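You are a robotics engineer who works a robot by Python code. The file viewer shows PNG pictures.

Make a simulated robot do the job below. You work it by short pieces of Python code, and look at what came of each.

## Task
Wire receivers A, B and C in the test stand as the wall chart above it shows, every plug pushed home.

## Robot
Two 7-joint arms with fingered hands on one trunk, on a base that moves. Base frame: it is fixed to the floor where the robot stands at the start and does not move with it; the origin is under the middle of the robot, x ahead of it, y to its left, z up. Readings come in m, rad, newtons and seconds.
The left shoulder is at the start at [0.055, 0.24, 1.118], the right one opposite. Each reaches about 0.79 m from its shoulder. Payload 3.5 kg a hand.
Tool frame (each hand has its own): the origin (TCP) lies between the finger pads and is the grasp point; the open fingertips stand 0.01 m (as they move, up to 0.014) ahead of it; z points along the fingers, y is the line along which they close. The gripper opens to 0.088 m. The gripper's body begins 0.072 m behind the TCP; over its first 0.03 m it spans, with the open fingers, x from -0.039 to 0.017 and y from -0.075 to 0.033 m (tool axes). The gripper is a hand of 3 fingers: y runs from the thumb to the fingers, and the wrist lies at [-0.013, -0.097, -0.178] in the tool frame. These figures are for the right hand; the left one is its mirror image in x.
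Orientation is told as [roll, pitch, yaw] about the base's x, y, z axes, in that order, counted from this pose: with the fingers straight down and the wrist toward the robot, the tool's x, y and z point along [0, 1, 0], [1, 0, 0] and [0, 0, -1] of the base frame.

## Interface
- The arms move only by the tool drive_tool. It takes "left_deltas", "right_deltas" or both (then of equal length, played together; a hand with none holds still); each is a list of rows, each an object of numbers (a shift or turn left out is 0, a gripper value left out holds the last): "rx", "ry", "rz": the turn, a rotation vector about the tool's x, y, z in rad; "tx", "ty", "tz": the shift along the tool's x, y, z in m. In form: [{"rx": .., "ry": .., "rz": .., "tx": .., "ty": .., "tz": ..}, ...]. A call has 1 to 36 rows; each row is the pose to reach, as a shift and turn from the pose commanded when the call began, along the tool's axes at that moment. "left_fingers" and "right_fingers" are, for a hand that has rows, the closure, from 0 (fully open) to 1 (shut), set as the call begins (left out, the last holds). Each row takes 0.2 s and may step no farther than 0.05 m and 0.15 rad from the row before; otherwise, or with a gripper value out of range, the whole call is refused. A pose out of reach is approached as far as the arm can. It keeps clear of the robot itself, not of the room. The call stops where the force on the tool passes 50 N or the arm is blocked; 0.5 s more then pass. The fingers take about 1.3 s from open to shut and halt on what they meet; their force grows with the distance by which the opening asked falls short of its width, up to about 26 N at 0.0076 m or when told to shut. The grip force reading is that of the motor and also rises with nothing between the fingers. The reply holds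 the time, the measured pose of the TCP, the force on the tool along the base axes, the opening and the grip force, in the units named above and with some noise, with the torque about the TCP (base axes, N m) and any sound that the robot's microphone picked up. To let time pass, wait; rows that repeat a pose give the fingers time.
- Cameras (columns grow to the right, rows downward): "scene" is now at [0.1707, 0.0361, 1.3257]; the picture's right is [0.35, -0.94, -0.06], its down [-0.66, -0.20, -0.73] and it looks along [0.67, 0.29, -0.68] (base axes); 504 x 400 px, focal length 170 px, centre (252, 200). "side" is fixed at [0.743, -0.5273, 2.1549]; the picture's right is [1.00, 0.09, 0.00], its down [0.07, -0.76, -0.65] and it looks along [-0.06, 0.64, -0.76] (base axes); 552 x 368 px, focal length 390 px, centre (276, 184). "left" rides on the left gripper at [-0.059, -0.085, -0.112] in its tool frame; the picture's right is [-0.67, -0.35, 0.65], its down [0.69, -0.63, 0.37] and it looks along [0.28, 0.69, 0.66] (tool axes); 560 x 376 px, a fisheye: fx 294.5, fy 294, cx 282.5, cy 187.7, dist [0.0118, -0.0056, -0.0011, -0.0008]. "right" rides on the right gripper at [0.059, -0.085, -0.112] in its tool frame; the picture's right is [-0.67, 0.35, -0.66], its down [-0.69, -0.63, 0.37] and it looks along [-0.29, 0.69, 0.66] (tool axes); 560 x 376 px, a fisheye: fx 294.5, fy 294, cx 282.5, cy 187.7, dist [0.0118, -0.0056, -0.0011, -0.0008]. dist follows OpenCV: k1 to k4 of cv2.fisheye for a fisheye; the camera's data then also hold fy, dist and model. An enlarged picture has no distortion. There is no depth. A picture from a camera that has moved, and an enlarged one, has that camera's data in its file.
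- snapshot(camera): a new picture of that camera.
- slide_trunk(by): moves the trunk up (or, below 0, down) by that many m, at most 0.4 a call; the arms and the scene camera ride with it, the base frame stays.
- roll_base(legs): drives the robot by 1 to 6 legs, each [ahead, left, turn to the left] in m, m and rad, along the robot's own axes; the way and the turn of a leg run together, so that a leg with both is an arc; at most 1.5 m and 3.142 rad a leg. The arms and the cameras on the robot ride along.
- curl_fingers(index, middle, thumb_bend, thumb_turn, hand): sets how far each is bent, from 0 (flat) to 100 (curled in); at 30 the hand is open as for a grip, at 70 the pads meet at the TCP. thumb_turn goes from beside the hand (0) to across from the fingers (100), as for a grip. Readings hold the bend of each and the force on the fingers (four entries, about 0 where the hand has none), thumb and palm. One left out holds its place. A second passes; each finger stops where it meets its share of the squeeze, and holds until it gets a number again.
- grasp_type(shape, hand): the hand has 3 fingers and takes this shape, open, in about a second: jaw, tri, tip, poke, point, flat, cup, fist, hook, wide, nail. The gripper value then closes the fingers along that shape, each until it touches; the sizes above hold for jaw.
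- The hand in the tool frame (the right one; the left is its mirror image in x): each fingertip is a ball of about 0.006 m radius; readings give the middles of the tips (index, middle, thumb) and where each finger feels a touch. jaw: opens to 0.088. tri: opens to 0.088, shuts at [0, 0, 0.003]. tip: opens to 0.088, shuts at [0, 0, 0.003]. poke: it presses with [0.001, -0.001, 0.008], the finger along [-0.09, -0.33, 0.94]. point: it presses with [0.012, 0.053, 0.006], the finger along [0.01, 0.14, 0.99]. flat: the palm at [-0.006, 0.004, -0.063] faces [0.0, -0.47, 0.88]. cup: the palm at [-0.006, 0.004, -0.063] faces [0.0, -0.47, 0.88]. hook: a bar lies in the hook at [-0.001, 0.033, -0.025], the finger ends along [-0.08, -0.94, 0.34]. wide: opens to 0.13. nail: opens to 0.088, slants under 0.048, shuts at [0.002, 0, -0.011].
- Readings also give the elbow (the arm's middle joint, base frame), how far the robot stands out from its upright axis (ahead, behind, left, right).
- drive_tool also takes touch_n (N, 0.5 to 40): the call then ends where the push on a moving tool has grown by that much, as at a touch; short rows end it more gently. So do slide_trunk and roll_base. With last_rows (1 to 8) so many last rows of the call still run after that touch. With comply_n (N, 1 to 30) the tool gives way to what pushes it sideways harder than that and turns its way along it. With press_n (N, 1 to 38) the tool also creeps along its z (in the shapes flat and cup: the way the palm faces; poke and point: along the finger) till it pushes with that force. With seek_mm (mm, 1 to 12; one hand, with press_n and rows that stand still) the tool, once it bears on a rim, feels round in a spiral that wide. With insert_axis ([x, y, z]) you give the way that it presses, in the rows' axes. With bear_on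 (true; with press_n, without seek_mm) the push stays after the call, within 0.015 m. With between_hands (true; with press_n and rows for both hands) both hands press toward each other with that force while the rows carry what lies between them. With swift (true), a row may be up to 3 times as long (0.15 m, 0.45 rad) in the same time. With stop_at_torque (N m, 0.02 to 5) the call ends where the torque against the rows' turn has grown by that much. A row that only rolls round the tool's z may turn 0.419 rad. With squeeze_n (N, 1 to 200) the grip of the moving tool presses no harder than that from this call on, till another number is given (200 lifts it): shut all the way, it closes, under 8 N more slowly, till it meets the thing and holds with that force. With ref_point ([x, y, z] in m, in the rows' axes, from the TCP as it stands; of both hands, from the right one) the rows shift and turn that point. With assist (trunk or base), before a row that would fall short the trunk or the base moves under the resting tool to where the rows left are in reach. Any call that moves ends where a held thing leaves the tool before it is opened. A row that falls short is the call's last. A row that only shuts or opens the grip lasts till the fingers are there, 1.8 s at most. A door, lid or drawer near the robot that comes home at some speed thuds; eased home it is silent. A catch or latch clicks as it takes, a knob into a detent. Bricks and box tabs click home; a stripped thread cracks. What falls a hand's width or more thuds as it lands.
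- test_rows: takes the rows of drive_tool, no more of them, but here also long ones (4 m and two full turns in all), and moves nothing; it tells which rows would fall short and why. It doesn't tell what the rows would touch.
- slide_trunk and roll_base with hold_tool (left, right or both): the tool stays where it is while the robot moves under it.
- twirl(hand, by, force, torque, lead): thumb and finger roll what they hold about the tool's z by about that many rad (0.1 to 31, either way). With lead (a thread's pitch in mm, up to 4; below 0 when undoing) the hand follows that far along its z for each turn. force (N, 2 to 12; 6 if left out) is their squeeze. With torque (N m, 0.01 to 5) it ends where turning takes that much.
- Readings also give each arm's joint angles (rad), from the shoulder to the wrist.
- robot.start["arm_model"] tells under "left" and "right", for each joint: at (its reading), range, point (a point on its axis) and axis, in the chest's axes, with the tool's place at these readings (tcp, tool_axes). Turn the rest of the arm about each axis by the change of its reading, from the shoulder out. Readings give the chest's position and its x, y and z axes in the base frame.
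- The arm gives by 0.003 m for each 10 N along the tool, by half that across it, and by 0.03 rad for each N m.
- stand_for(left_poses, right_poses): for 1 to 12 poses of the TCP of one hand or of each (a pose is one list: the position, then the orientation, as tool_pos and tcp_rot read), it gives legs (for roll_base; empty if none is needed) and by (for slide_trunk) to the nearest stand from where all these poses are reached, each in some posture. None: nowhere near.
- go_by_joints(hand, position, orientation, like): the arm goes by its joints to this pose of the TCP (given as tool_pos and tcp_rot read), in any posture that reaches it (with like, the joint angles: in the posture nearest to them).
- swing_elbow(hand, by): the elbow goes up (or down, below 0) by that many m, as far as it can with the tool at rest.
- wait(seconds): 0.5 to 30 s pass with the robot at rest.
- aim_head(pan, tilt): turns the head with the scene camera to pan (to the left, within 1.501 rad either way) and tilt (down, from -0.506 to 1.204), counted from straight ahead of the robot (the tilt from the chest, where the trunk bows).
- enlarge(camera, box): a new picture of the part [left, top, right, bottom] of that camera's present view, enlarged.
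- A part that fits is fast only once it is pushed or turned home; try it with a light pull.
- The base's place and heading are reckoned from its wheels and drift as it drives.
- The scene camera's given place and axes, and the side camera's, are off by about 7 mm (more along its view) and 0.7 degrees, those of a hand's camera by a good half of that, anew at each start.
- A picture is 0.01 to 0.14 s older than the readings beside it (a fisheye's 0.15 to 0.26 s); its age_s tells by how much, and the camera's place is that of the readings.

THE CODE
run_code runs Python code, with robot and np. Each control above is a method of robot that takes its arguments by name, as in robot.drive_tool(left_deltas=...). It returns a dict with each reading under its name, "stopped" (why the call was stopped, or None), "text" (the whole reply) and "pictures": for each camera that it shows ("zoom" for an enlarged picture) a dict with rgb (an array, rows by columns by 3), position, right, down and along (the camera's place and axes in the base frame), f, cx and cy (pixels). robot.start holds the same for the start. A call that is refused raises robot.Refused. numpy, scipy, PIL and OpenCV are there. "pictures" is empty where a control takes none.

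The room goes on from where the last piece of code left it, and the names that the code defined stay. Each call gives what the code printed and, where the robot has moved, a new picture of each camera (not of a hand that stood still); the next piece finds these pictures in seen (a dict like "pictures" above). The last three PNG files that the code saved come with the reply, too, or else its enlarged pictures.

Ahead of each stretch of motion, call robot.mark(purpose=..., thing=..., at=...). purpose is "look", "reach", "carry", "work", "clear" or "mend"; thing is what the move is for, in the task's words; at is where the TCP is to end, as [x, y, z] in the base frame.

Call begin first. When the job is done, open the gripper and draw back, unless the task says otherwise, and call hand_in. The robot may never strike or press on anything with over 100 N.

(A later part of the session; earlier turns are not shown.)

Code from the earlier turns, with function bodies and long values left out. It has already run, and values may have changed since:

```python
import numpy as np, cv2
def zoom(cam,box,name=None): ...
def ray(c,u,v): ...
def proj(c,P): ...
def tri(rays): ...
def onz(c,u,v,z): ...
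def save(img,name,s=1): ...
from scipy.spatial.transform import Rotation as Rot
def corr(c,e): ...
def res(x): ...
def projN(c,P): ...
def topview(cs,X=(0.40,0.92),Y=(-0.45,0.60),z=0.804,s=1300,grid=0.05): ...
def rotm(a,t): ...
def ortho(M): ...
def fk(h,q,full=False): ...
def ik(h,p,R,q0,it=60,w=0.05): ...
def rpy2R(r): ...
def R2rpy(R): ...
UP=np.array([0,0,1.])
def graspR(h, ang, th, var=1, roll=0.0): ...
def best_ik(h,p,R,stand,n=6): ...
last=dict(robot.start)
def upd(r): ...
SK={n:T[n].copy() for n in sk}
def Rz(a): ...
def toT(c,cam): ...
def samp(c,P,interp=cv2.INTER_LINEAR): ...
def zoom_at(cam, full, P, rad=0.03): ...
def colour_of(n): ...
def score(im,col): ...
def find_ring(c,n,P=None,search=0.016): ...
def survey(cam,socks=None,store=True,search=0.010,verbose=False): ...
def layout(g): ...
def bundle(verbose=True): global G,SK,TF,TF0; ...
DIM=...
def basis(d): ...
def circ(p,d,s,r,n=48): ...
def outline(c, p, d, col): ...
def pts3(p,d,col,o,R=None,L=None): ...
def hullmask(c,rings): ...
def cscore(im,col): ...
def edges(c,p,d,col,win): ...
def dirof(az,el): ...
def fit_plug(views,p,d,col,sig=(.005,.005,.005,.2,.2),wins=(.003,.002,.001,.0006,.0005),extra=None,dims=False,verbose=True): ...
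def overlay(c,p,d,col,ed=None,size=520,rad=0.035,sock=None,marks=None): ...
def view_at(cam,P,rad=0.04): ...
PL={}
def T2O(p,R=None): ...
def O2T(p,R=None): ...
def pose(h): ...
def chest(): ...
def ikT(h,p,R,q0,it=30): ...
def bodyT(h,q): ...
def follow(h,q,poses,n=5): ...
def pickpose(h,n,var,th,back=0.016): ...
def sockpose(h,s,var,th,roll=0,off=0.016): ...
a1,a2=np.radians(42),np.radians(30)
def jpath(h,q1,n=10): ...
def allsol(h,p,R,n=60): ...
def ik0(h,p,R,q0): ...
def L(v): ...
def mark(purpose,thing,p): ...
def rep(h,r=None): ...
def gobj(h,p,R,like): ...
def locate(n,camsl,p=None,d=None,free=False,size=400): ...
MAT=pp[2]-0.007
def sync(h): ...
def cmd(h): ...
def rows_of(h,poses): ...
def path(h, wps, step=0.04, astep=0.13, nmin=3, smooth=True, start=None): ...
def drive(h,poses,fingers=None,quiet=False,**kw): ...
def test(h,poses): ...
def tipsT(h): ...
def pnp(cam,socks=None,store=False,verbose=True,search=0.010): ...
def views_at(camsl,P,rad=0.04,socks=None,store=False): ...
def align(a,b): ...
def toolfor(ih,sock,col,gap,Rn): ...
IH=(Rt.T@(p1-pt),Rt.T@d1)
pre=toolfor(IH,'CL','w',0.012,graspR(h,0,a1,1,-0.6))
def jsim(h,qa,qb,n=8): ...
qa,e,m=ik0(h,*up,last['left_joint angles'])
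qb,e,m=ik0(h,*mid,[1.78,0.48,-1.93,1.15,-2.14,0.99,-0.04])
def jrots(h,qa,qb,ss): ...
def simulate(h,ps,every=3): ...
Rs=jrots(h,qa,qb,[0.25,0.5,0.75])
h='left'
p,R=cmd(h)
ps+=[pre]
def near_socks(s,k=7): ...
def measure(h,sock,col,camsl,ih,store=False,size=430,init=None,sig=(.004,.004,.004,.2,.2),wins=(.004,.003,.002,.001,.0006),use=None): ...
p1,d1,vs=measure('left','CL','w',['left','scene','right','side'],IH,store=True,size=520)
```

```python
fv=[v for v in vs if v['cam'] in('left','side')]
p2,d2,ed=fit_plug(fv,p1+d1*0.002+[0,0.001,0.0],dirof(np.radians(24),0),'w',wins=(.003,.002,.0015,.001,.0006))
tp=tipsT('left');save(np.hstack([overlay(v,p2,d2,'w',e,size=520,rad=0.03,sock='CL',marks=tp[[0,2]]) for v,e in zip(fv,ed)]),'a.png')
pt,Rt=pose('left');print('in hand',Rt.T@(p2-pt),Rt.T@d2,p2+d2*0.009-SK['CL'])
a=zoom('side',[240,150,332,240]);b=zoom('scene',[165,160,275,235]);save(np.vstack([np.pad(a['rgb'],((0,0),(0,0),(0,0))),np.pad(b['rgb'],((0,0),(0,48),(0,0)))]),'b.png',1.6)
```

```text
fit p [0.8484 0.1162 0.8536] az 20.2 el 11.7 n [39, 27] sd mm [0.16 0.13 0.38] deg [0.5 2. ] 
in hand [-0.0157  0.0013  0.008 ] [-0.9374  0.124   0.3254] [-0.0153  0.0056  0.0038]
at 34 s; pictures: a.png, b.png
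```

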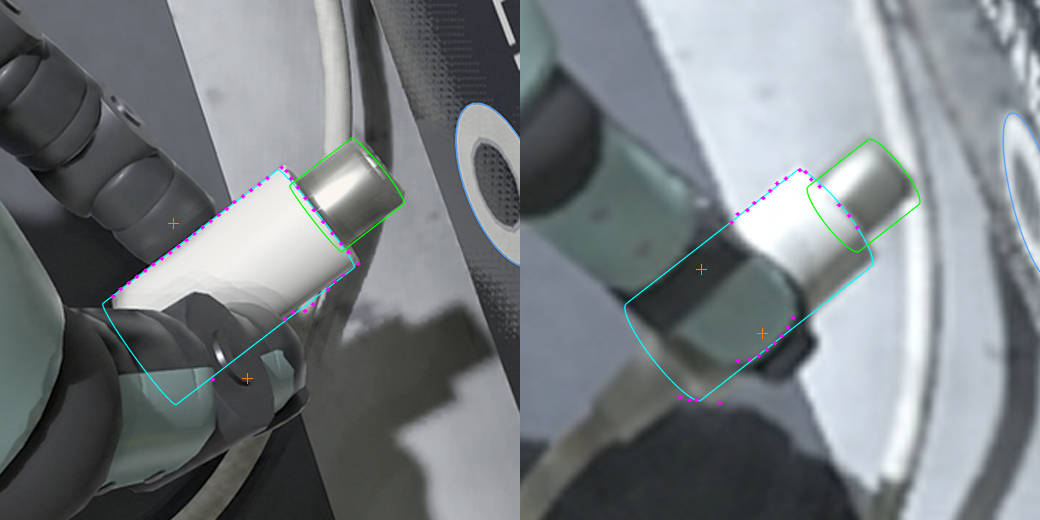

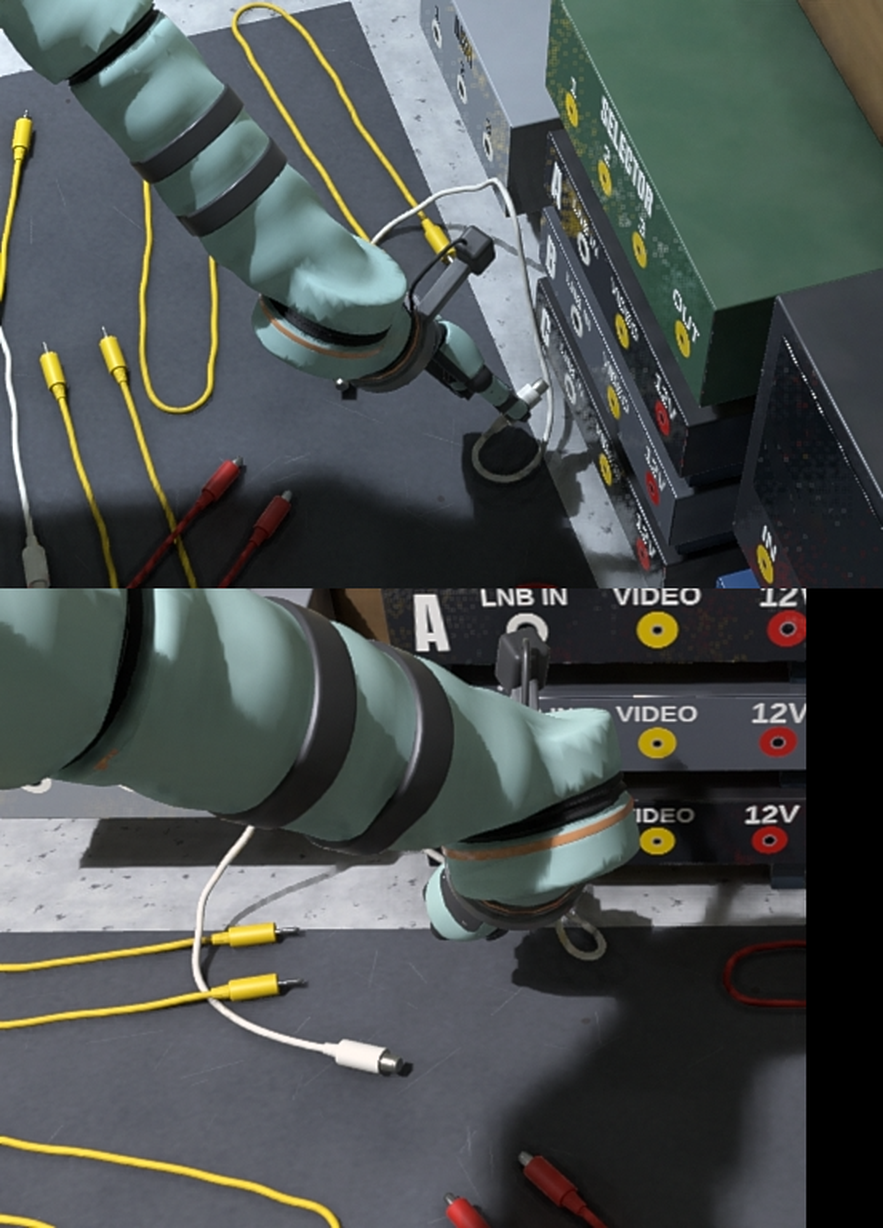

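```python
h='left';p,R=cmd(h);tip=p2+d2*0.009
dp=SK['CL']+[-0.008,0,0]-tip;print(dp)
mark('work','white lead plug into receiver C LNB IN',p+dp+[0.017,0,0])
r=drive(h,[(p+dp*s,R) for s in(0.3,0.7,1,1,1)],fingers=1.0,squeeze_n=12);print(last['left_fingertips'],last.get('left_touch'),last['left_bend'])
p1,d1,vs=measure('left','CL','w',['left','side'],IH,init=(p2+dp,d2),size=520,wins=(.003,.002,.0015,.001,.0006))
```

```text
[ 0.0073 -0.0056 -0.0038]
t 35.3 left p [0.8384 0.1074 0.8463] F [ 0.4 -0.3  0.5] w 0.0056 g 5.6 ff [5.5, 0.0, 0.1, 0.0, 5.2, 0.0] q [ 1.98  0.38 -2.23  1.2  -1.84  0.92  0.02] stop: None
  >> left joints allow a turn about the tool's z of: [1.047, -4.712]
[[0.0001, 0.0102, 0.0037], [0.0074, -0.0018, -0.0478], [-0.0006, -0.011, 0.0038]] [[-0.0003, 0.0071, 0.0043], None, [-0.0009, -0.0063, 0.0039]] [64.0, 100.0, 67.0, 100.0]
left pnp ['CV', 'CL', 'BV', 'BL'] [ 1.3  0.3 -1.3 -0.4 -0.3  0.4] res mm 0.03
side pnp ['S2', 'S3', 'SO'] [-0.1 -0.  -0.3  0.6 -0.2  0.2] res mm 0.02
fit p [0.8558 0.1108 0.8494] az 20.9 el 9.2 n [36, 30] sd mm [0.17 0.15 0.39] deg [0.6 2.2] 
tip-socket mm [-7.9  0.4 -0.8] shoulder [-16.2  -2.8  -2.2] in hand [-0.0161  0.0003  0.0079] [-0.9233  0.1599  0.3493]
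at 35 s; pictures: scene, left, side, a.png
```

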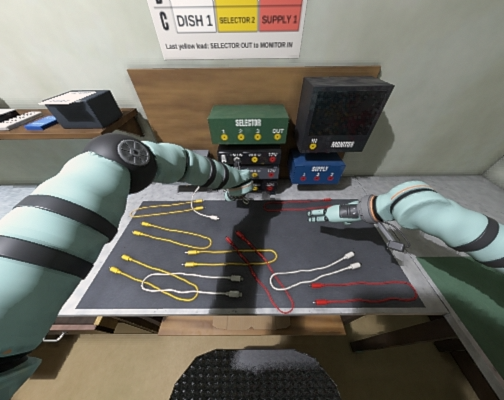

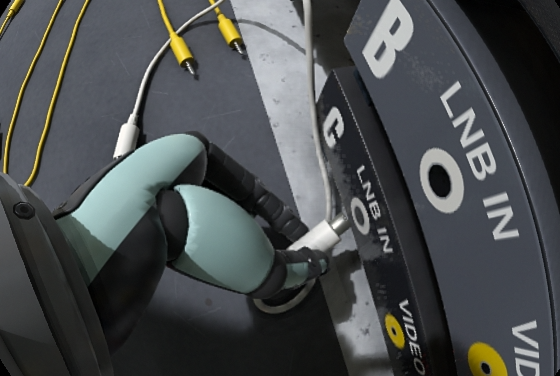

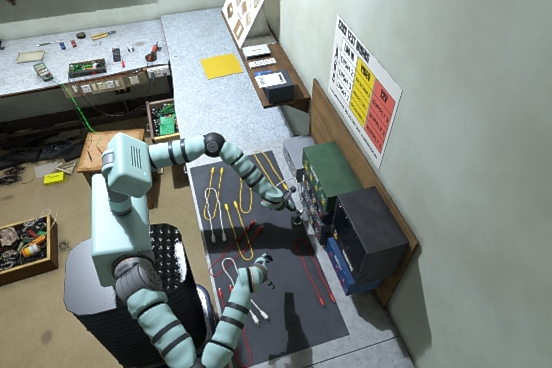

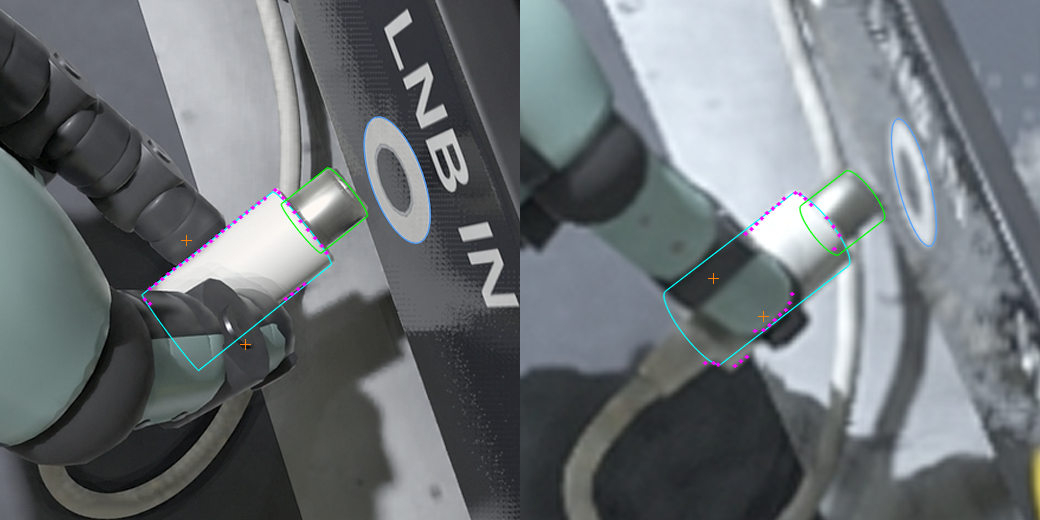

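```python
def about(pose_,c,Q,dp=0): return c+Q@(pose_[0]-c)+dp,Q@pose_[1]
h='left';P=cmd(h);tip=p1+d1*0.009
Q=align(d1,dirof(0,np.radians(4)));dp=SK['CL']+[-0.006,0,0]-tip
tg=about(P,tip,Q,dp);print('cam X at the end',(tg[0]+tg[1]@[-0.059,-0.085,-0.112])[0]+0.015)
ps=path(h,[tg],astep=0.08)+[tg];t=test(h,ps);assert 'every row' in t['text']
r=drive(h,ps,fingers=1.0,squeeze_n=20);print(last['left_fingertips'],last.get('left_touch'),last['left_bend'])
p1,d1,vs=measure('left','CL','w',['left','side','scene','right'],IH,init=(tip+dp-Q@d1*0.009,Q@d1),size=520,wins=(.003,.002,.0015,.001,.0006),use=['left','side'])
```

```text
cam X at the end 0.847608589148364
test: every row is in reach
left fingertips at the last pose, as now bent (base frame): [[0.729, 0.453, 0.841], [0.694, 0.459, 0.882], [0.732, 0.436, 0.854]]
t 36.5 left p [0.8393 0.1086 0.8476] F [-0.5  0.3 -0.3] w 0.0001 g 9.2 ff [0.0, 0.0, 0.1, 0.1, 0.0, 0.1] q [ 1.96  0.42 -2.2   1.21 -1.81  0.87 -0.14] stop: stopped in row 4 (left hand): the held thing left the tool; the commanded pose is now the measured one
  >> left joints allow a turn about the tool's z of: [0.873, -5.061] | stopped in row 4 (left hand): the held thing left the tool; the commanded pose is now the measured one
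[[-0.0011, 0.0053, 0.0044], [0.0071, -0.0039, -0.0398], [-0.0004, -0.0051, 0.0029]] [[-0.0003, 0.0071, 0.0043], None, [-0.0009, -0.0063, 0.0039]] [68.0, 93.0, 70.0, 100.0]
left pnp ['CV', 'CL', 'BV', 'BL'] [ 1.9  0.8 -0.9 -0.9  0.1  0.6] res mm 0.04
side pnp ['S1', 'S2', 'S3', 'SO'] [-0.   0.3 -1.   0.8 -0.3  0.3] res mm 0.04
scene pnp ['CP', 'CV', 'BP', 'BV', 'AP', 'AV', 'P1', 'S1', 'P2', 'S2', 'P3', 'S3', 'SO', 'MI'] [0.1 0.1 0.  0.1 0.2 0.1] res mm 0.04
right pnp ['D1', 'P1', 'S1', 'P2', 'MI'] [-1.  -0.6 -0.9 -0.3  0.8  1.6] res mm 0.04
fit p [0.8571 0.1135 0.8522] az 10.2 el 9.4 n [12, 13] sd mm [0.28 0.29 0.89] deg [1.1 3.1] 
tip-socket mm [-6.2  1.5  2. ] shoulder [-14.9  -0.1   0.6] in hand [-0.0183  0.0023  0.0047] [-0.9287  0.0952  0.3583]
at 37 s; pictures: scene, left, side, a.png
```

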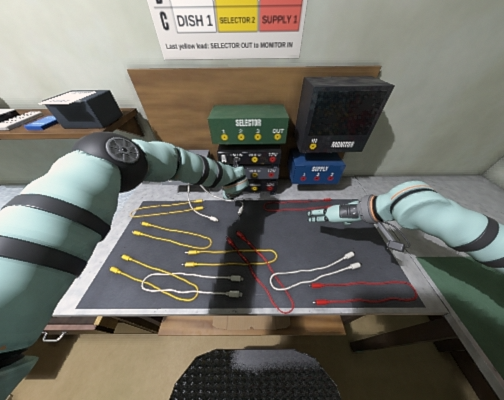

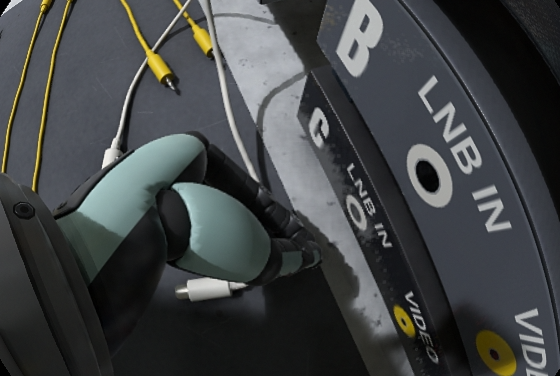

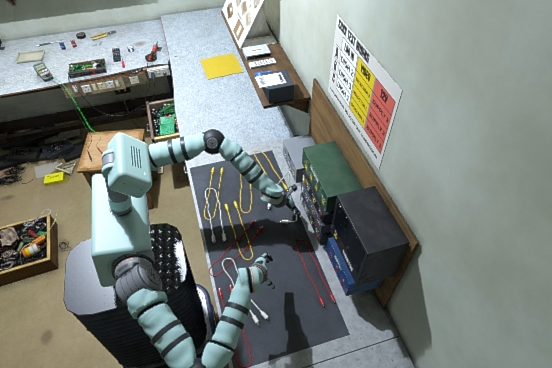

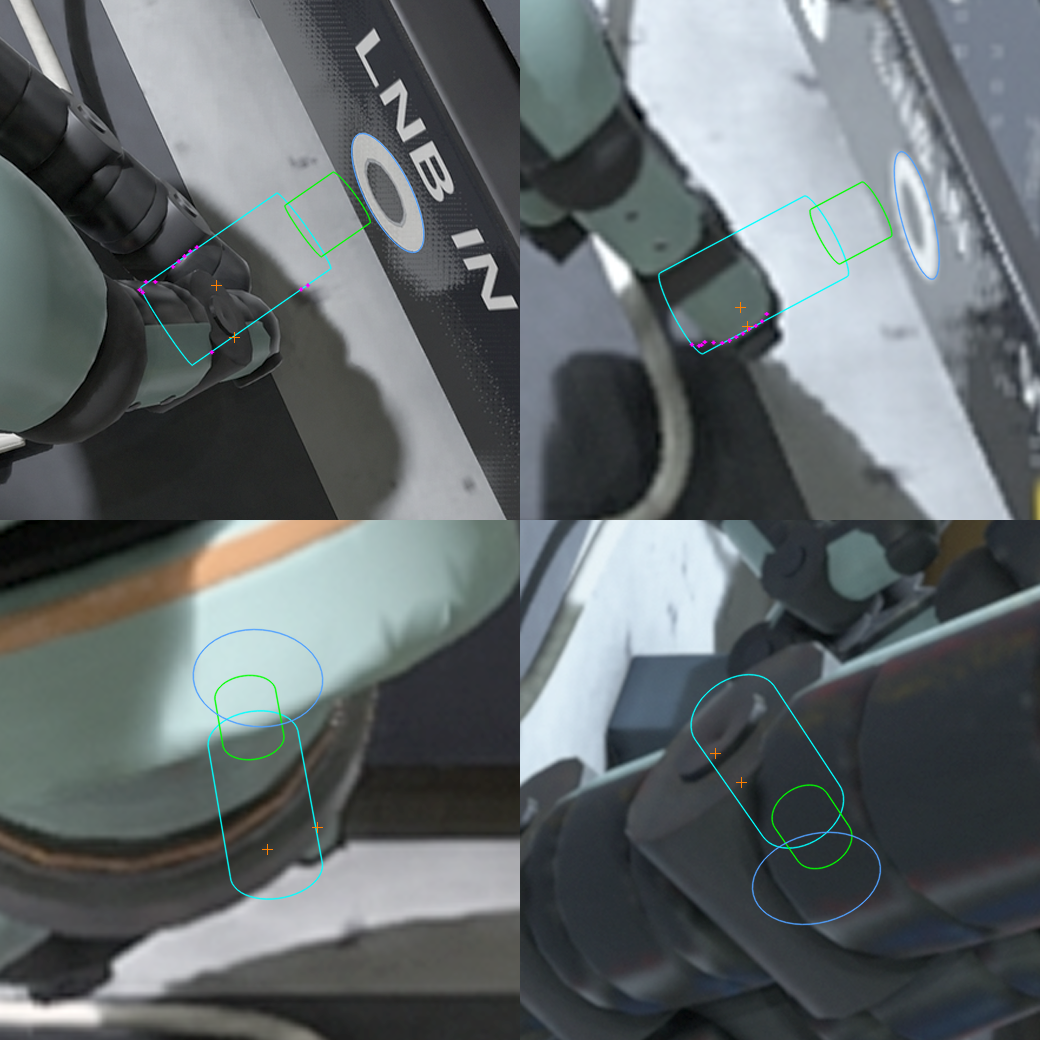

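```python
CAMP={'left':np.array([-0.059,-0.085,-0.112]),'right':np.array([0.059,-0.085,-0.112])}
CAMR={}
for hh in('left','right'):
    c=robot.start['pictures'][hh];CAMR[hh]=rpy2R(robot.start[hh+'_tcp_rot']).T@ortho(np.array([c['right'],c['down'],c['along']]).T)
FISH={k:robot.start['pictures']['left'][k] for k in('f','fy','cx','cy','dist','model')}
def camat(h,p,R):
    M=R@CAMR[h];return dict(FISH,position=p+R@CAMP[h],right=M[:,0],down=M[:,1],along=M[:,2])
def aimed(h,p,R,target,px):
    for i in range(5):
        c=camat(h,p,R);o,d=ray(c,*px);v=target-o;R=align(d,v/np.linalg.norm(v))@R
    return p,R
TH=np.radians(22)
h='left';p,R=cmd(h)
back=(p+[-0.07,0.03,0.10],R)
for ang in(0,0.3,0.6):
    Rn=graspR(h,ang,TH,2);print(ang,proj(camat(h,np.array([0.66,0.24,0.93]),Rn),SK['CP']))
obsL=aimed(h,np.array([0.66,0.24,0.93]),graspR(h,0.5,TH,2),SK['CP'],(300,90));print(Rot.from_matrix(obsL[1]@graspR(h,0.5,TH,2).T).as_rotvec())
qa,e,m=ik0(h,*back,last['left_joint angles']);qb,e,m=ik0(h,*obsL,[1.0,0.8,-0.8,1.7,1.4,-1.2,-0.4]);print(np.round(qa,2),np.round(qb,2),e,m)
o=jsim(h,qa,qb)
```

```text
0 [222.5934 209.2452]
0.3 [230.4727 148.9488]
0.6 [246.3059  89.1039]
[-0.1237 -0.2262  0.1413]
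[ 2.28  0.68 -2.24  1.71 -1.86  0.93 -0.01] [ 0.64  1.13 -0.48  2.33  0.98 -1.21  0.49] 2.374372980807162e-16 0.17833571000264214
   [0.769 0.139 0.948] wrist [0.65 0.14 1.11] elbow [0.51 0.32 1.29]
   [0.688 0.047 0.903] wrist [0.63 0.13 1.08] elbow [0.53 0.34 1.24]
   [ 0.637 -0.021  0.926] wrist [0.61 0.13 1.06] elbow [0.54 0.37 1.19]
   [ 0.632 -0.046  0.978] wrist [0.59 0.14 1.05] elbow [0.53 0.4  1.14]
   [ 0.661 -0.025  1.02 ] wrist [0.58 0.16 1.05] elbow [0.52 0.43 1.1 ]
   [0.697 0.03  1.031] wrist [0.57 0.19 1.05] elbow [0.49 0.46 1.06]
   [0.715 0.103 1.009] wrist [0.56 0.22 1.06] elbow [0.46 0.49 1.04]
   [0.703 0.176 0.97 ] wrist [0.54 0.26 1.06] elbow [0.42 0.52 1.02]
   [0.66 0.24 0.93] wrist [0.52 0.3  1.07] elbow [0.37 0.54 1.  ]
at 37 s; pictures: none, as the robot has not moved
```

```python
h='left';p,R=cmd(h)
Rm=graspR(h,np.radians(-90),np.radians(20),1)
for ang in (0.6,0.9):
    obsL=aimed(h,np.array([0.66,0.24,0.93]),graspR(h,ang,TH,2),SK['CP'],(270,70))
    ps=path(h,[(p+[-0.04,0.01,0.04],R),(np.array([0.70,0.22,0.94]),Rm),obsL],astep=0.142);print(len(ps));simulate(h,ps,4);t=test(h,ps)
```

```text
23
    [0.826 0.112 0.86 ] [ 2.01  0.46 -2.21  1.31 -1.83  0.87 -0.09] 0.0 [0.55 0.27 1.2 ]
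    [0.775 0.143 0.9  ] [ 2.21  0.64 -2.35  1.72 -2.12  0.75 -0.07] 0.0 [0.52 0.31 1.27]
    [0.743 0.176 0.917] [ 2.31  0.79 -2.49  1.92 -2.5   0.58 -0.23] 0.0 [0.5  0.35 1.3 ]
    [0.71  0.21  0.935] [ 2.38  0.99 -2.57  2.03 -2.72  0.39 -0.61] 0.0028 [0.47 0.4  1.31]
    [0.686 0.227 0.937] [ 2.41  1.07 -2.57  2.12 -2.8   0.43 -1.15] 0.001 [0.45 0.42 1.32]
    [0.667 0.237 0.932] [ 2.29  1.21 -2.4   2.25 -2.86  0.65 -1.88] 0.0009 [0.44 0.46 1.29]
    [0.66 0.24 0.93] [ 2.17  1.29 -2.25  2.3  -2.86  0.75 -2.2 ] 0.0021 [0.44 0.48 1.27]
min margin 0.0
test: every row is in reach
left fingertips at the last pose, as now bent (base frame): [[0.515, 0.488, 0.927], [0.501, 0.481, 0.97], [0.51, 0.491, 0.927]]
23
    [0.827 0.112 0.86 ] [ 2.01  0.46 -2.21  1.31 -1.83  0.87 -0.09] 0.0 [0.55 0.27 1.2 ]
    [0.776 0.142 0.9  ] [ 2.2   0.64 -2.34  1.71 -2.11  0.75 -0.07] 0.0 [0.52 0.31 1.27]
    [0.745 0.174 0.916] [ 2.31  0.78 -2.48  1.91 -2.48  0.59 -0.22] 0.0 [0.5  0.35 1.3 ]
    [0.713 0.207 0.933] [ 2.38  0.96 -2.57  2.02 -2.72  0.4  -0.55] 0.0022 [0.47 0.4  1.31]
    [0.688 0.226 0.937] [ 2.41  1.08 -2.57  2.1  -2.76  0.37 -1.11] 0.0016 [0.45 0.43 1.31]
    [0.667 0.236 0.932] [ 2.39  1.15 -2.53  2.2  -2.86  0.48 -1.65] 0.0 [0.44 0.44 1.31]
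    [0.66 0.24 0.93] [ 2.35  1.2  -2.48  2.24 -2.86  0.53 -1.9 ] 0.0 [0.44 0.46 1.3 ]
min margin 0.0
test: every row is in reach
left fingertips at the last pose, as now bent (base frame): [[0.514, 0.488, 0.927], [0.503, 0.485, 0.971], [0.509, 0.491, 0.927]]
at 37 s; pictures: scene, side
```

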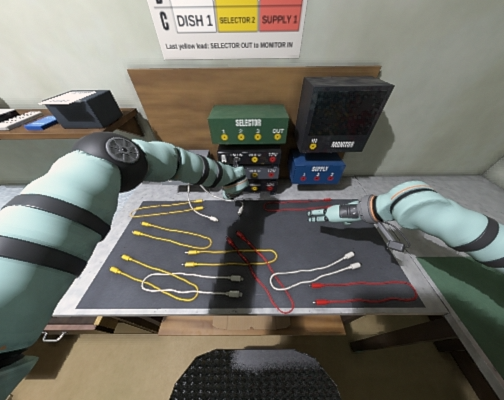

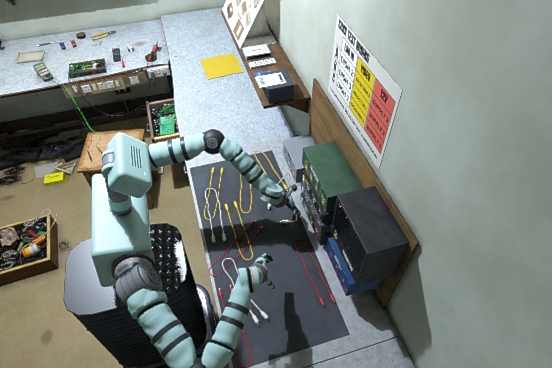

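```python
def ok(h,ps):
    for i in range(0,len(ps),36):
        if i: break
        t=robot.test_rows(**{h+'_deltas':rows_of(h,ps[:36])})['text']
        if 'every row is in reach' not in t: print('TEST:',t.split('\n')[0]);return False
    return True
h='left';p,R=cmd(h)
Rn=graspR(h,np.radians(-105),a1,1);pn=np.array([0.68,0.27,0.93])
print([ (s,np.round(proj(camat(h,pn,Rn),SK[s]))) for s in('CL','CV','CP','P1','P3','BP','AP')])
qb,e,m=ik0(h,pn,Rn,[1.6,1.2,-1.9,1.6,-0.4,0.6,2.1]);qa=np.array(last['left_joint angles']);Rs=jrots(h,qa,qb,[0.33,0.66]);print(np.round(qb,2))
ps=path(h,[(p+[-0.03,0.005,0.025],R),(np.array([0.76,0.17,0.905]),Rs[0]),(np.array([0.715,0.225,0.925]),Rs[1]),(pn,Rn)],astep=0.142);print(len(ps));simulate(h,ps,4);print(ok(h,ps))
```

```text
[('CL', array([300., 124.])), ('CV', array([335., 110.])), ('CP', array([365.,  99.])), ('P1', array([414.,  58.])), ('P3', array([441.,  52.])), ('BP', array([369.,  57.])), ('AP', array([373.,  11.]))]
[ 1.79  1.49 -2.01  1.86 -0.24  0.36  2.56]
35
    [0.825 0.111 0.859] [ 2.01  0.46 -2.21  1.31 -1.84  0.87 -0.08] 0.0 [0.55 0.27 1.2 ]
    [0.794 0.131 0.883] [ 2.05  0.6  -2.14  1.47 -1.74  0.95  0.23] 0.0 [0.54 0.31 1.22]
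    [0.776 0.152 0.895] [ 2.02  0.74 -2.03  1.53 -1.61  0.96  0.58] 0.0 [0.53 0.35 1.23]
    [0.757 0.173 0.906] [ 1.98  0.88 -1.95  1.6  -1.49  0.92  0.96] 0.0 [0.52 0.39 1.22]
    [0.741 0.193 0.913] [ 1.93  0.99 -1.88  1.61 -1.33  0.91  1.29] 0.0 [0.51 0.42 1.22]
    [0.724 0.214 0.921] [ 1.88  1.12 -1.84  1.65 -1.18  0.83  1.67] 0.0 [0.49 0.46 1.21]
    [0.71  0.232 0.926] [ 1.82  1.24 -1.82  1.69 -1.01  0.73  2.03] 0.0 [0.47 0.49 1.21]
    [0.697 0.248 0.928] [ 1.73  1.35 -1.79  1.73 -0.79  0.62  2.33] 0.0 [0.44 0.51 1.19]
    [0.684 0.264 0.929] [ 1.66  1.47 -1.81  1.82 -0.56  0.45  2.65] 0.0 [0.41 0.54 1.19]
    [0.68 0.27 0.93] [ 1.64  1.51 -1.82  1.86 -0.48  0.38  2.76] 0.0 [0.4  0.54 1.19]
min margin 0.24
True
at 37 s; pictures: scene, side
```

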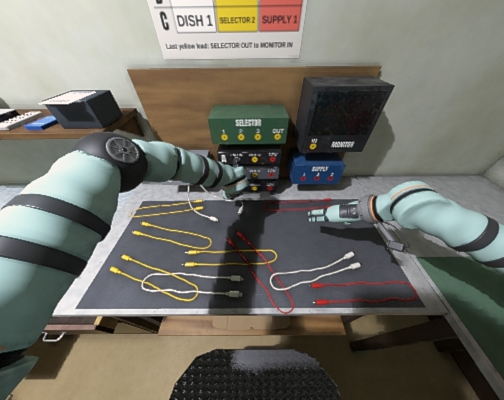

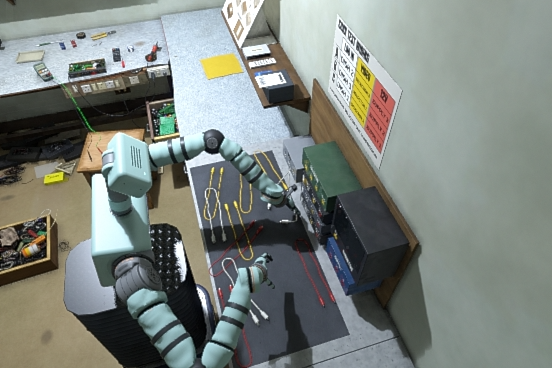

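```python
h='left';mark('clear','white lead plug',pn)
r=drive(h,ps,fingers=0.6,squeeze_n=200)
def findplug(n,camsl=('scene','side'),p=None,d=None,wins=(.006,.004,.002,.001,.0006),size=360,fn='a.png',pn=True,sigz=.0007):
    if p is None: p,d=PL[n]
    p=np.array([p[0],p[1],MAT+DIM[n[0]]['R']])
    vs=[]
    for c in camsl:
        v=view_at(c,p-0.013*d,0.045)
        if v is not None: vs.append(corr(v,pnp(c,verbose=False)) if pn else v)
    pp,dd,ed=fit_plug(vs,p,d,n[0],sig=(.006,.006,sigz,.3,1e-2),wins=wins);PL[n]=(pp,dd)
    im=np.hstack([overlay(v,pp,dd,n[0],e,size=size) for v,e in zip(vs,ed)])
    if fn: save(im,fn)
    return im
im=findplug('r3a',('scene','side','left'))
h='right';r=upd(robot.grasp_type(shape='nail',hand='right'));print(last['right_fingertips'],last['right_bend'])
pg,Rg=pickpose(h,'r3a',2,TH,back=0.017)
hov=(pg+[0,0,0.04],Rg)
ps=path(h,[hov],astep=0.14)+[hov]*2;print(len(ps),ok(h,ps));q=simulate(h,ps,5)
```

```text
t 44.9 left p [0.6795 0.2713 0.9317] F [ 0.1  0.6 -1.5] w 0.0344 g 0.1 ff [0.1, 0.1, 0.1, 0.0, 0.0, 0.0] q [ 1.65  1.52 -1.82  1.88 -0.51  0.37  2.8 ] stop: None
  >> left joints allow a turn about the tool's z of: [6.283, -0.349]
fit p [ 0.8021 -0.2783  0.8083] az -87.0 el 0.0 n [19, 50, 58] sd mm [0.11 0.16 0.12] deg [0.4 0.5] 
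[[0.0009, 0.0493, 0.0026], [-0.0068, -0.003, -0.0353], [-0.0004, -0.05, 0.0009]] [30.0, 90.0, 33.0, 97.0]
14 True
    [ 0.649 -0.168  0.925] [ 0.66  1.28 -0.43  2.19  1.58 -1.1  -0.29] 0.0 [ 0.36 -0.46  1.04]
    [ 0.721 -0.213  0.888] [ 0.75  1.09 -0.53  1.99  1.14 -1.32  0.4 ] 0.0 [ 0.39 -0.42  1.01]
    [ 0.794 -0.257  0.852] [ 0.91  0.84 -0.59  1.57  0.93 -1.61  0.9 ] 0.0 [ 0.45 -0.36  0.98]
    [ 0.801 -0.261  0.848] [ 0.93  0.81 -0.59  1.51  0.92 -1.62  0.93] 0.0 [ 0.46 -0.36  0.98]
min margin 0.32
at 46 s; pictures: scene, left, side, a.png
```

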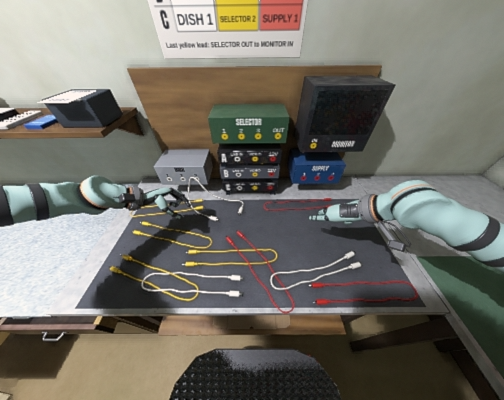

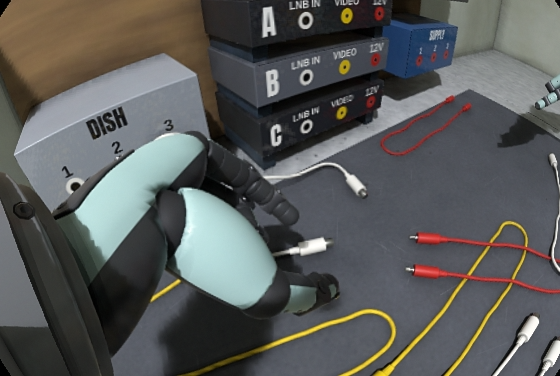

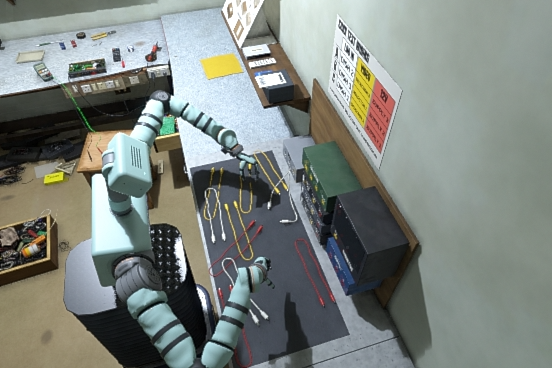

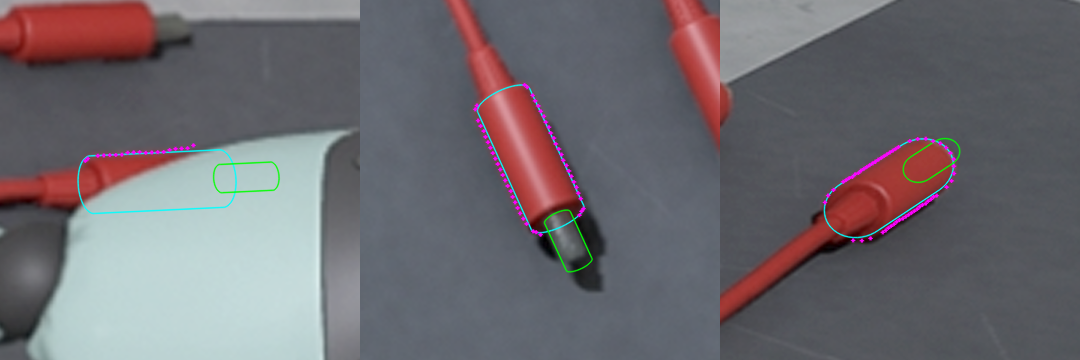

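```python
h='right';hov=(pg+[0,0,0.03],Rg)
ps=path(h,[(pg+[-0.04,0.02,0.06],Rg@Rot.from_rotvec([0,0,-0.15]).as_matrix()),hov],astep=0.14)+[hov];assert ok(h,ps)
mark('reach','red lead plug',pg)
r=drive(h,ps,fingers=0.75);print(last['right_fingertips'],last['right_bend'])
tp=tipsT(h);vs=[view_at(c,tp[[0,2]].mean(0),0.05) for c in('right','left','scene','side')];ims=[overlay(v,tp[[0,2]].mean(0)+[0,-.01,0],PL['r3a'][1]*1,'r',size=560,rad=0.045,marks=tp) for v in vs]
def crop(c,P,rad=0.04,size=520,marks=None,gam=0.7):
    cen=proj(c,P);ppm=c['f']/((P-c['position'])@c['along']);k=size/2/(rad*ppm)
    A=np.array([[k,0,size/2-k*(cen[0]-0.5)],[0,k,size/2-k*(cen[1]-0.5)]]);im=cv2.warpAffine(np.asarray(c['rgb']),A,(size,size),flags=cv2.INTER_CUBIC);im=(255*(im/255.)**gam).astype(np.uint8)
    for q in (marks if marks is not None else []): cv2.drawMarker(im,tuple(int(a) for a in (proj(c,q)-cen)*k+size/2),(255,128,0),cv2.MARKER_CROSS,10,1)
    return im
def grid(ims): return np.hstack(ims) if len(ims)!=4 else np.vstack([np.hstack(ims[:2]),np.hstack(ims[2:])])
save(grid([crop(v,tp[[0,2]].mean(0),0.04,560,tp) for v in vs]),'a.png')
```

```text
t 49.2 right p [ 0.7999 -0.2588  0.8413] F [-0.1 -0.2 -0.2] w 0.0231 g 0.1 ff [0.1, 0.0, 0.0, 0.0, 0.0, 0.0] q [ 0.95  0.85 -0.66  1.53  0.92 -1.59  0.97] stop: None
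  >> right joints allow a turn about the tool's z of: [1.92, -1.571]
[[0.0019, 0.0169, -0.0107], [-0.0075, -0.0024, -0.0397], [0.0011, -0.0178, -0.0113]] [71.0, 93.0, 50.0, 100.0]
at 49 s; pictures: scene, right, side, a.png
```

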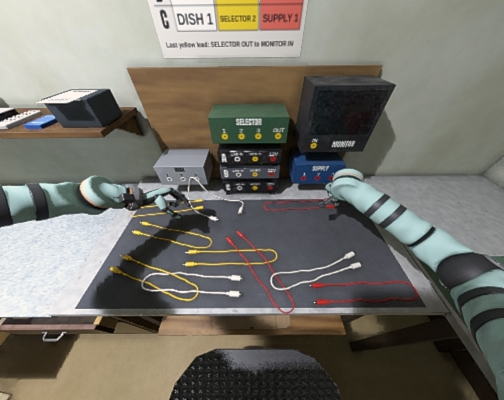

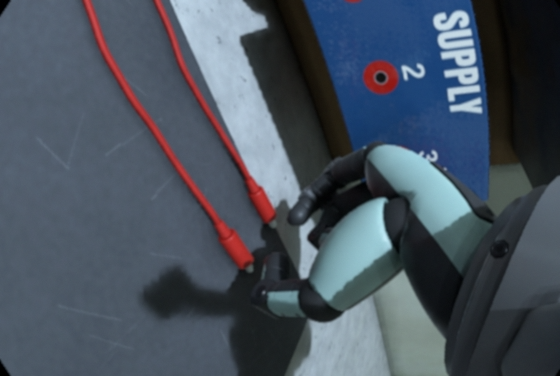

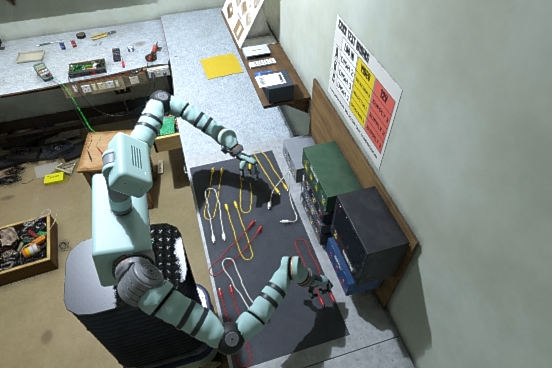

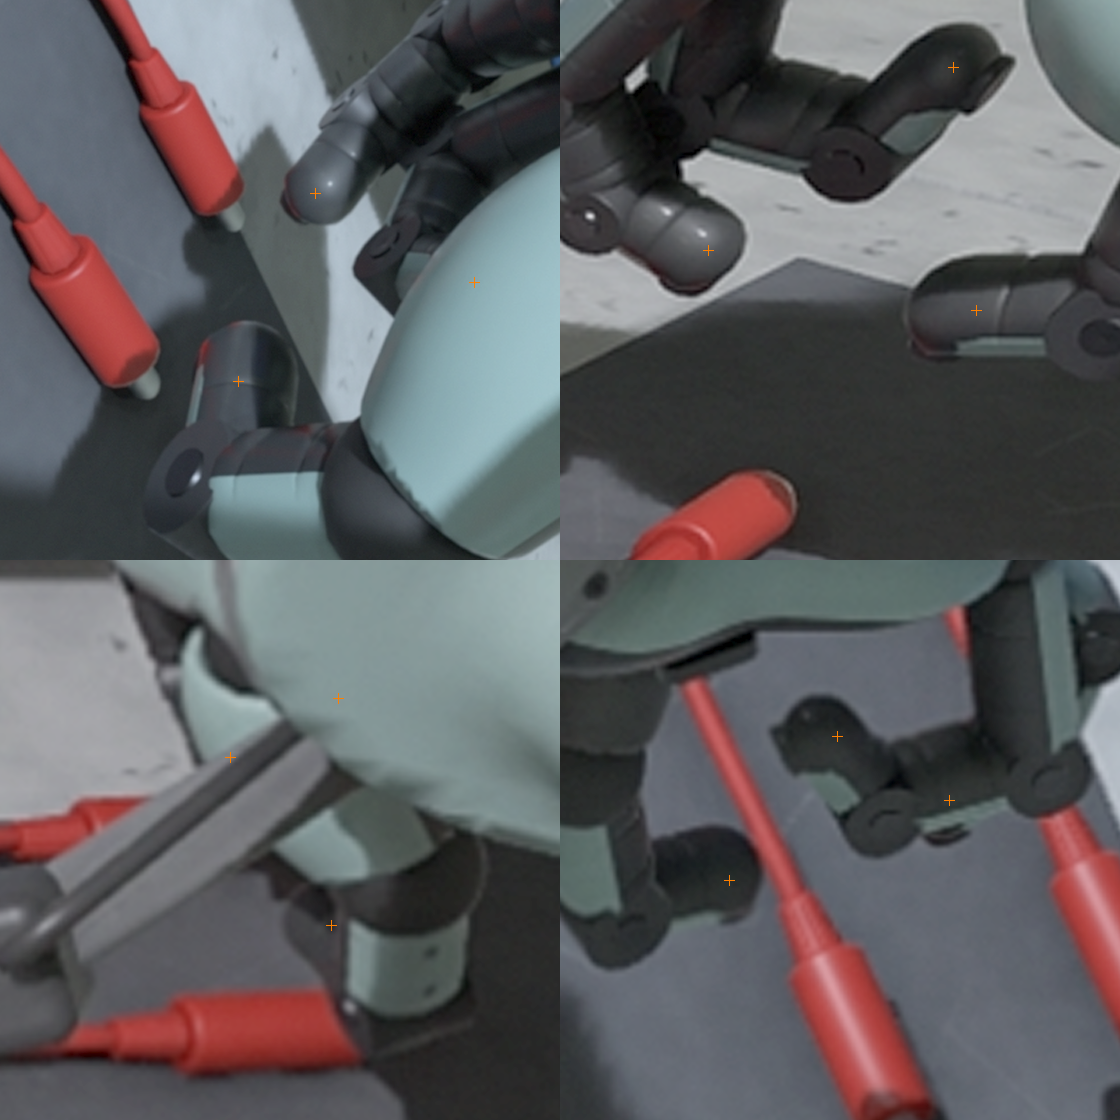

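```python
h='right';TH=np.radians(30)
def mid(h): return np.array(last[h+'_fingertips'])[[0,2]].mean(0)
def pickat(h,n,th,var=2,back=0.017,tipc=None,roll=0):
    p,d=PL[n];R=graspR(h,np.arctan2(d[1],d[0]),th,var,roll);c=p-back*d;c[2]=MAT+0.007
    return c-R@(mid(h) if tipc is None else tipc),R
im=findplug('r3a',('right','left','side'));MAT=0.8015
pg,Rg=pickat(h,'r3a',TH);print(pg,cmd(h)[0])
ps=path(h,[(pg+[0,0,0.016],Rg),(pg+[0,0,0.003],Rg)],step=0.012,astep=0.05);assert ok(h,ps)
r=drive(h,ps,touch_n=4)
p,R=cmd(h);dn=L(R.T@-UP)
r=drive(h,[(p,R)]*3,press_n=3,insert_axis=dn);print(last['right_fingertips'],tipsT(h),last.get('right_touch'))
def peek(h,camsl,rad=0.035,size=520,fn='a.png'):
    tp=tipsT(h);c=tp[[0,2]].mean(0);vs=[view_at(k,c,rad*1.3) for k in camsl];save(grid([crop(v,c,rad,size,tp[[0,2]]) for v in vs if v is not None]),fn)
peek(h,('right','left','side'),size=450)
```

```text
fit p [ 0.8022 -0.2788  0.8077] az -87.2 el 0.2 n [36, 58, 50] sd mm [0.12 0.13 0.12] deg [0.5 0.5] 
[ 0.8022 -0.2686  0.7997] [ 0.8012 -0.2613  0.8383]
t 51.1 right p [ 0.8005 -0.2668  0.804 ] F [-0.  -0.8  0. ] w 0.0231 g 0.0 ff [0.1, 0.0, 0.0, 0.1, 0.1, 0.1] q [ 0.93  0.8  -0.74  1.45  0.76 -1.57  0.98] stop: None
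  >> right joints allow a turn about the tool's z of: [1.571, -1.571]
t 52.0 right p [ 0.8002 -0.2682  0.8005] F [ 0.  -0.4  1.3] w 0.0231 g 0.0 ff [0.0, 0.0, 0.1, 0.0, 0.1, 0.0] q [ 0.93  0.79 -0.75  1.45  0.75 -1.56  0.98] stop: None
  >> right joints allow a turn about the tool's z of: [1.571, -1.571]
[[0.0019, 0.0169, -0.0107], [-0.0075, -0.0024, -0.0397], [0.0011, -0.0178, -0.0113]] [[ 0.8168 -0.2604  0.8088]
 [ 0.7973 -0.255   0.8387]
 [ 0.7821 -0.2624  0.8098]] None
at 52 s; pictures: scene, right, side, a.png
```

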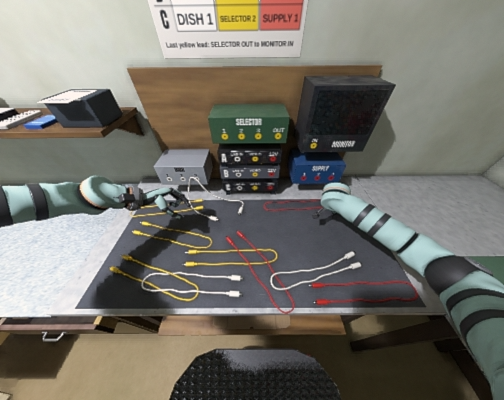

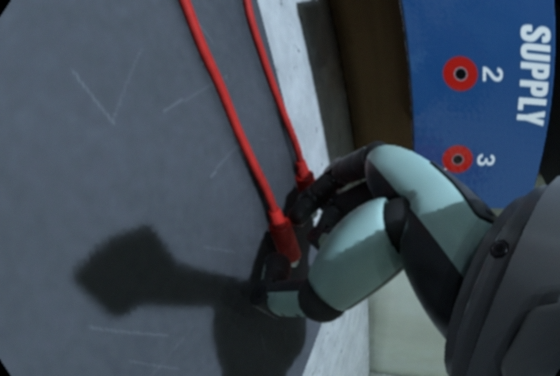

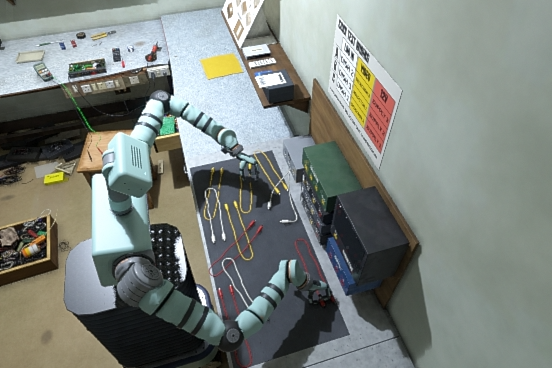

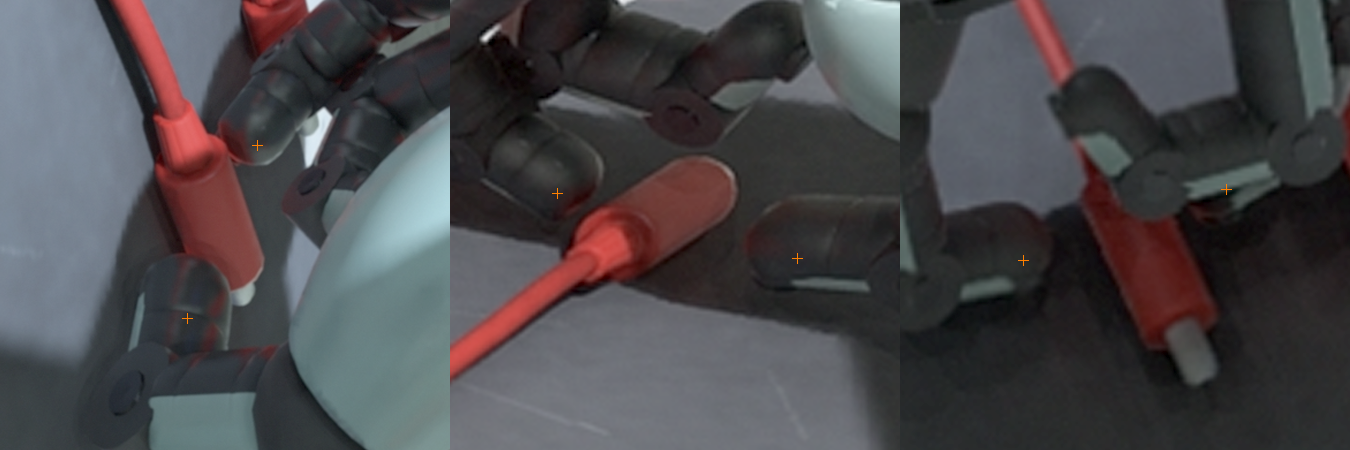

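```python
h='right';p,R=cmd(h);p=p+R[:,1]*0.0015
r=drive(h,[(p,R)]*3,press_n=3.5,insert_axis=dn);print(last['right_fingertips'],tipsT(h),last.get('right_touch'))
p,R=cmd(h)
r=drive(h,[(p,R)]*6,fingers=1.0,squeeze_n=6,press_n=3,insert_axis=dn);print(last['right_fingertips'],tipsT(h),last.get('right_touch'))
peek(h,('right','left','side'),size=450)
```

```text
t 53.0 right p [ 0.8011 -0.2673  0.7986] F [ 1.4 -0.9  2.7] w 0.0233 g 0.1 ff [2.6, 0.1, 0.0, 0.0, 0.0, 0.1] q [ 0.93  0.79 -0.75  1.44  0.74 -1.54  0.98] stop: None
  >> right joints allow a turn about the tool's z of: [1.571, -1.571]
[[0.0019, 0.0169, -0.0107], [-0.0075, -0.0024, -0.0397], [0.0011, -0.0178, -0.0113]] [[ 0.8177 -0.2595  0.8069]
 [ 0.7982 -0.2541  0.8368]
 [ 0.7831 -0.2615  0.8079]] [[0.0046, 0.0142, -0.005], None, None]
t 54.7 right p [ 0.8002 -0.2665  0.7985] F [-0.2 -0.7  2.6] w 0.0079 g 3.7 ff [5.0, 0.0, 0.0, 0.0, 2.4, 0.1] q [ 0.93  0.79 -0.75  1.44  0.75 -1.55  0.98] stop: None
  >> right joints allow a turn about the tool's z of: [1.571, -1.571]
[[0.0028, 0.0094, -0.0111], [-0.007, -0.0026, -0.0448], [0.0019, -0.0113, -0.0118]] [[ 0.8092 -0.2581  0.8067]
 [ 0.7969 -0.2504  0.8408]
 [ 0.7885 -0.2595  0.8078]] [[0.004, 0.0048, -0.0072], None, [0.003, -0.0069, -0.0112]]
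at 55 s; pictures: scene, right, side, a.png
```

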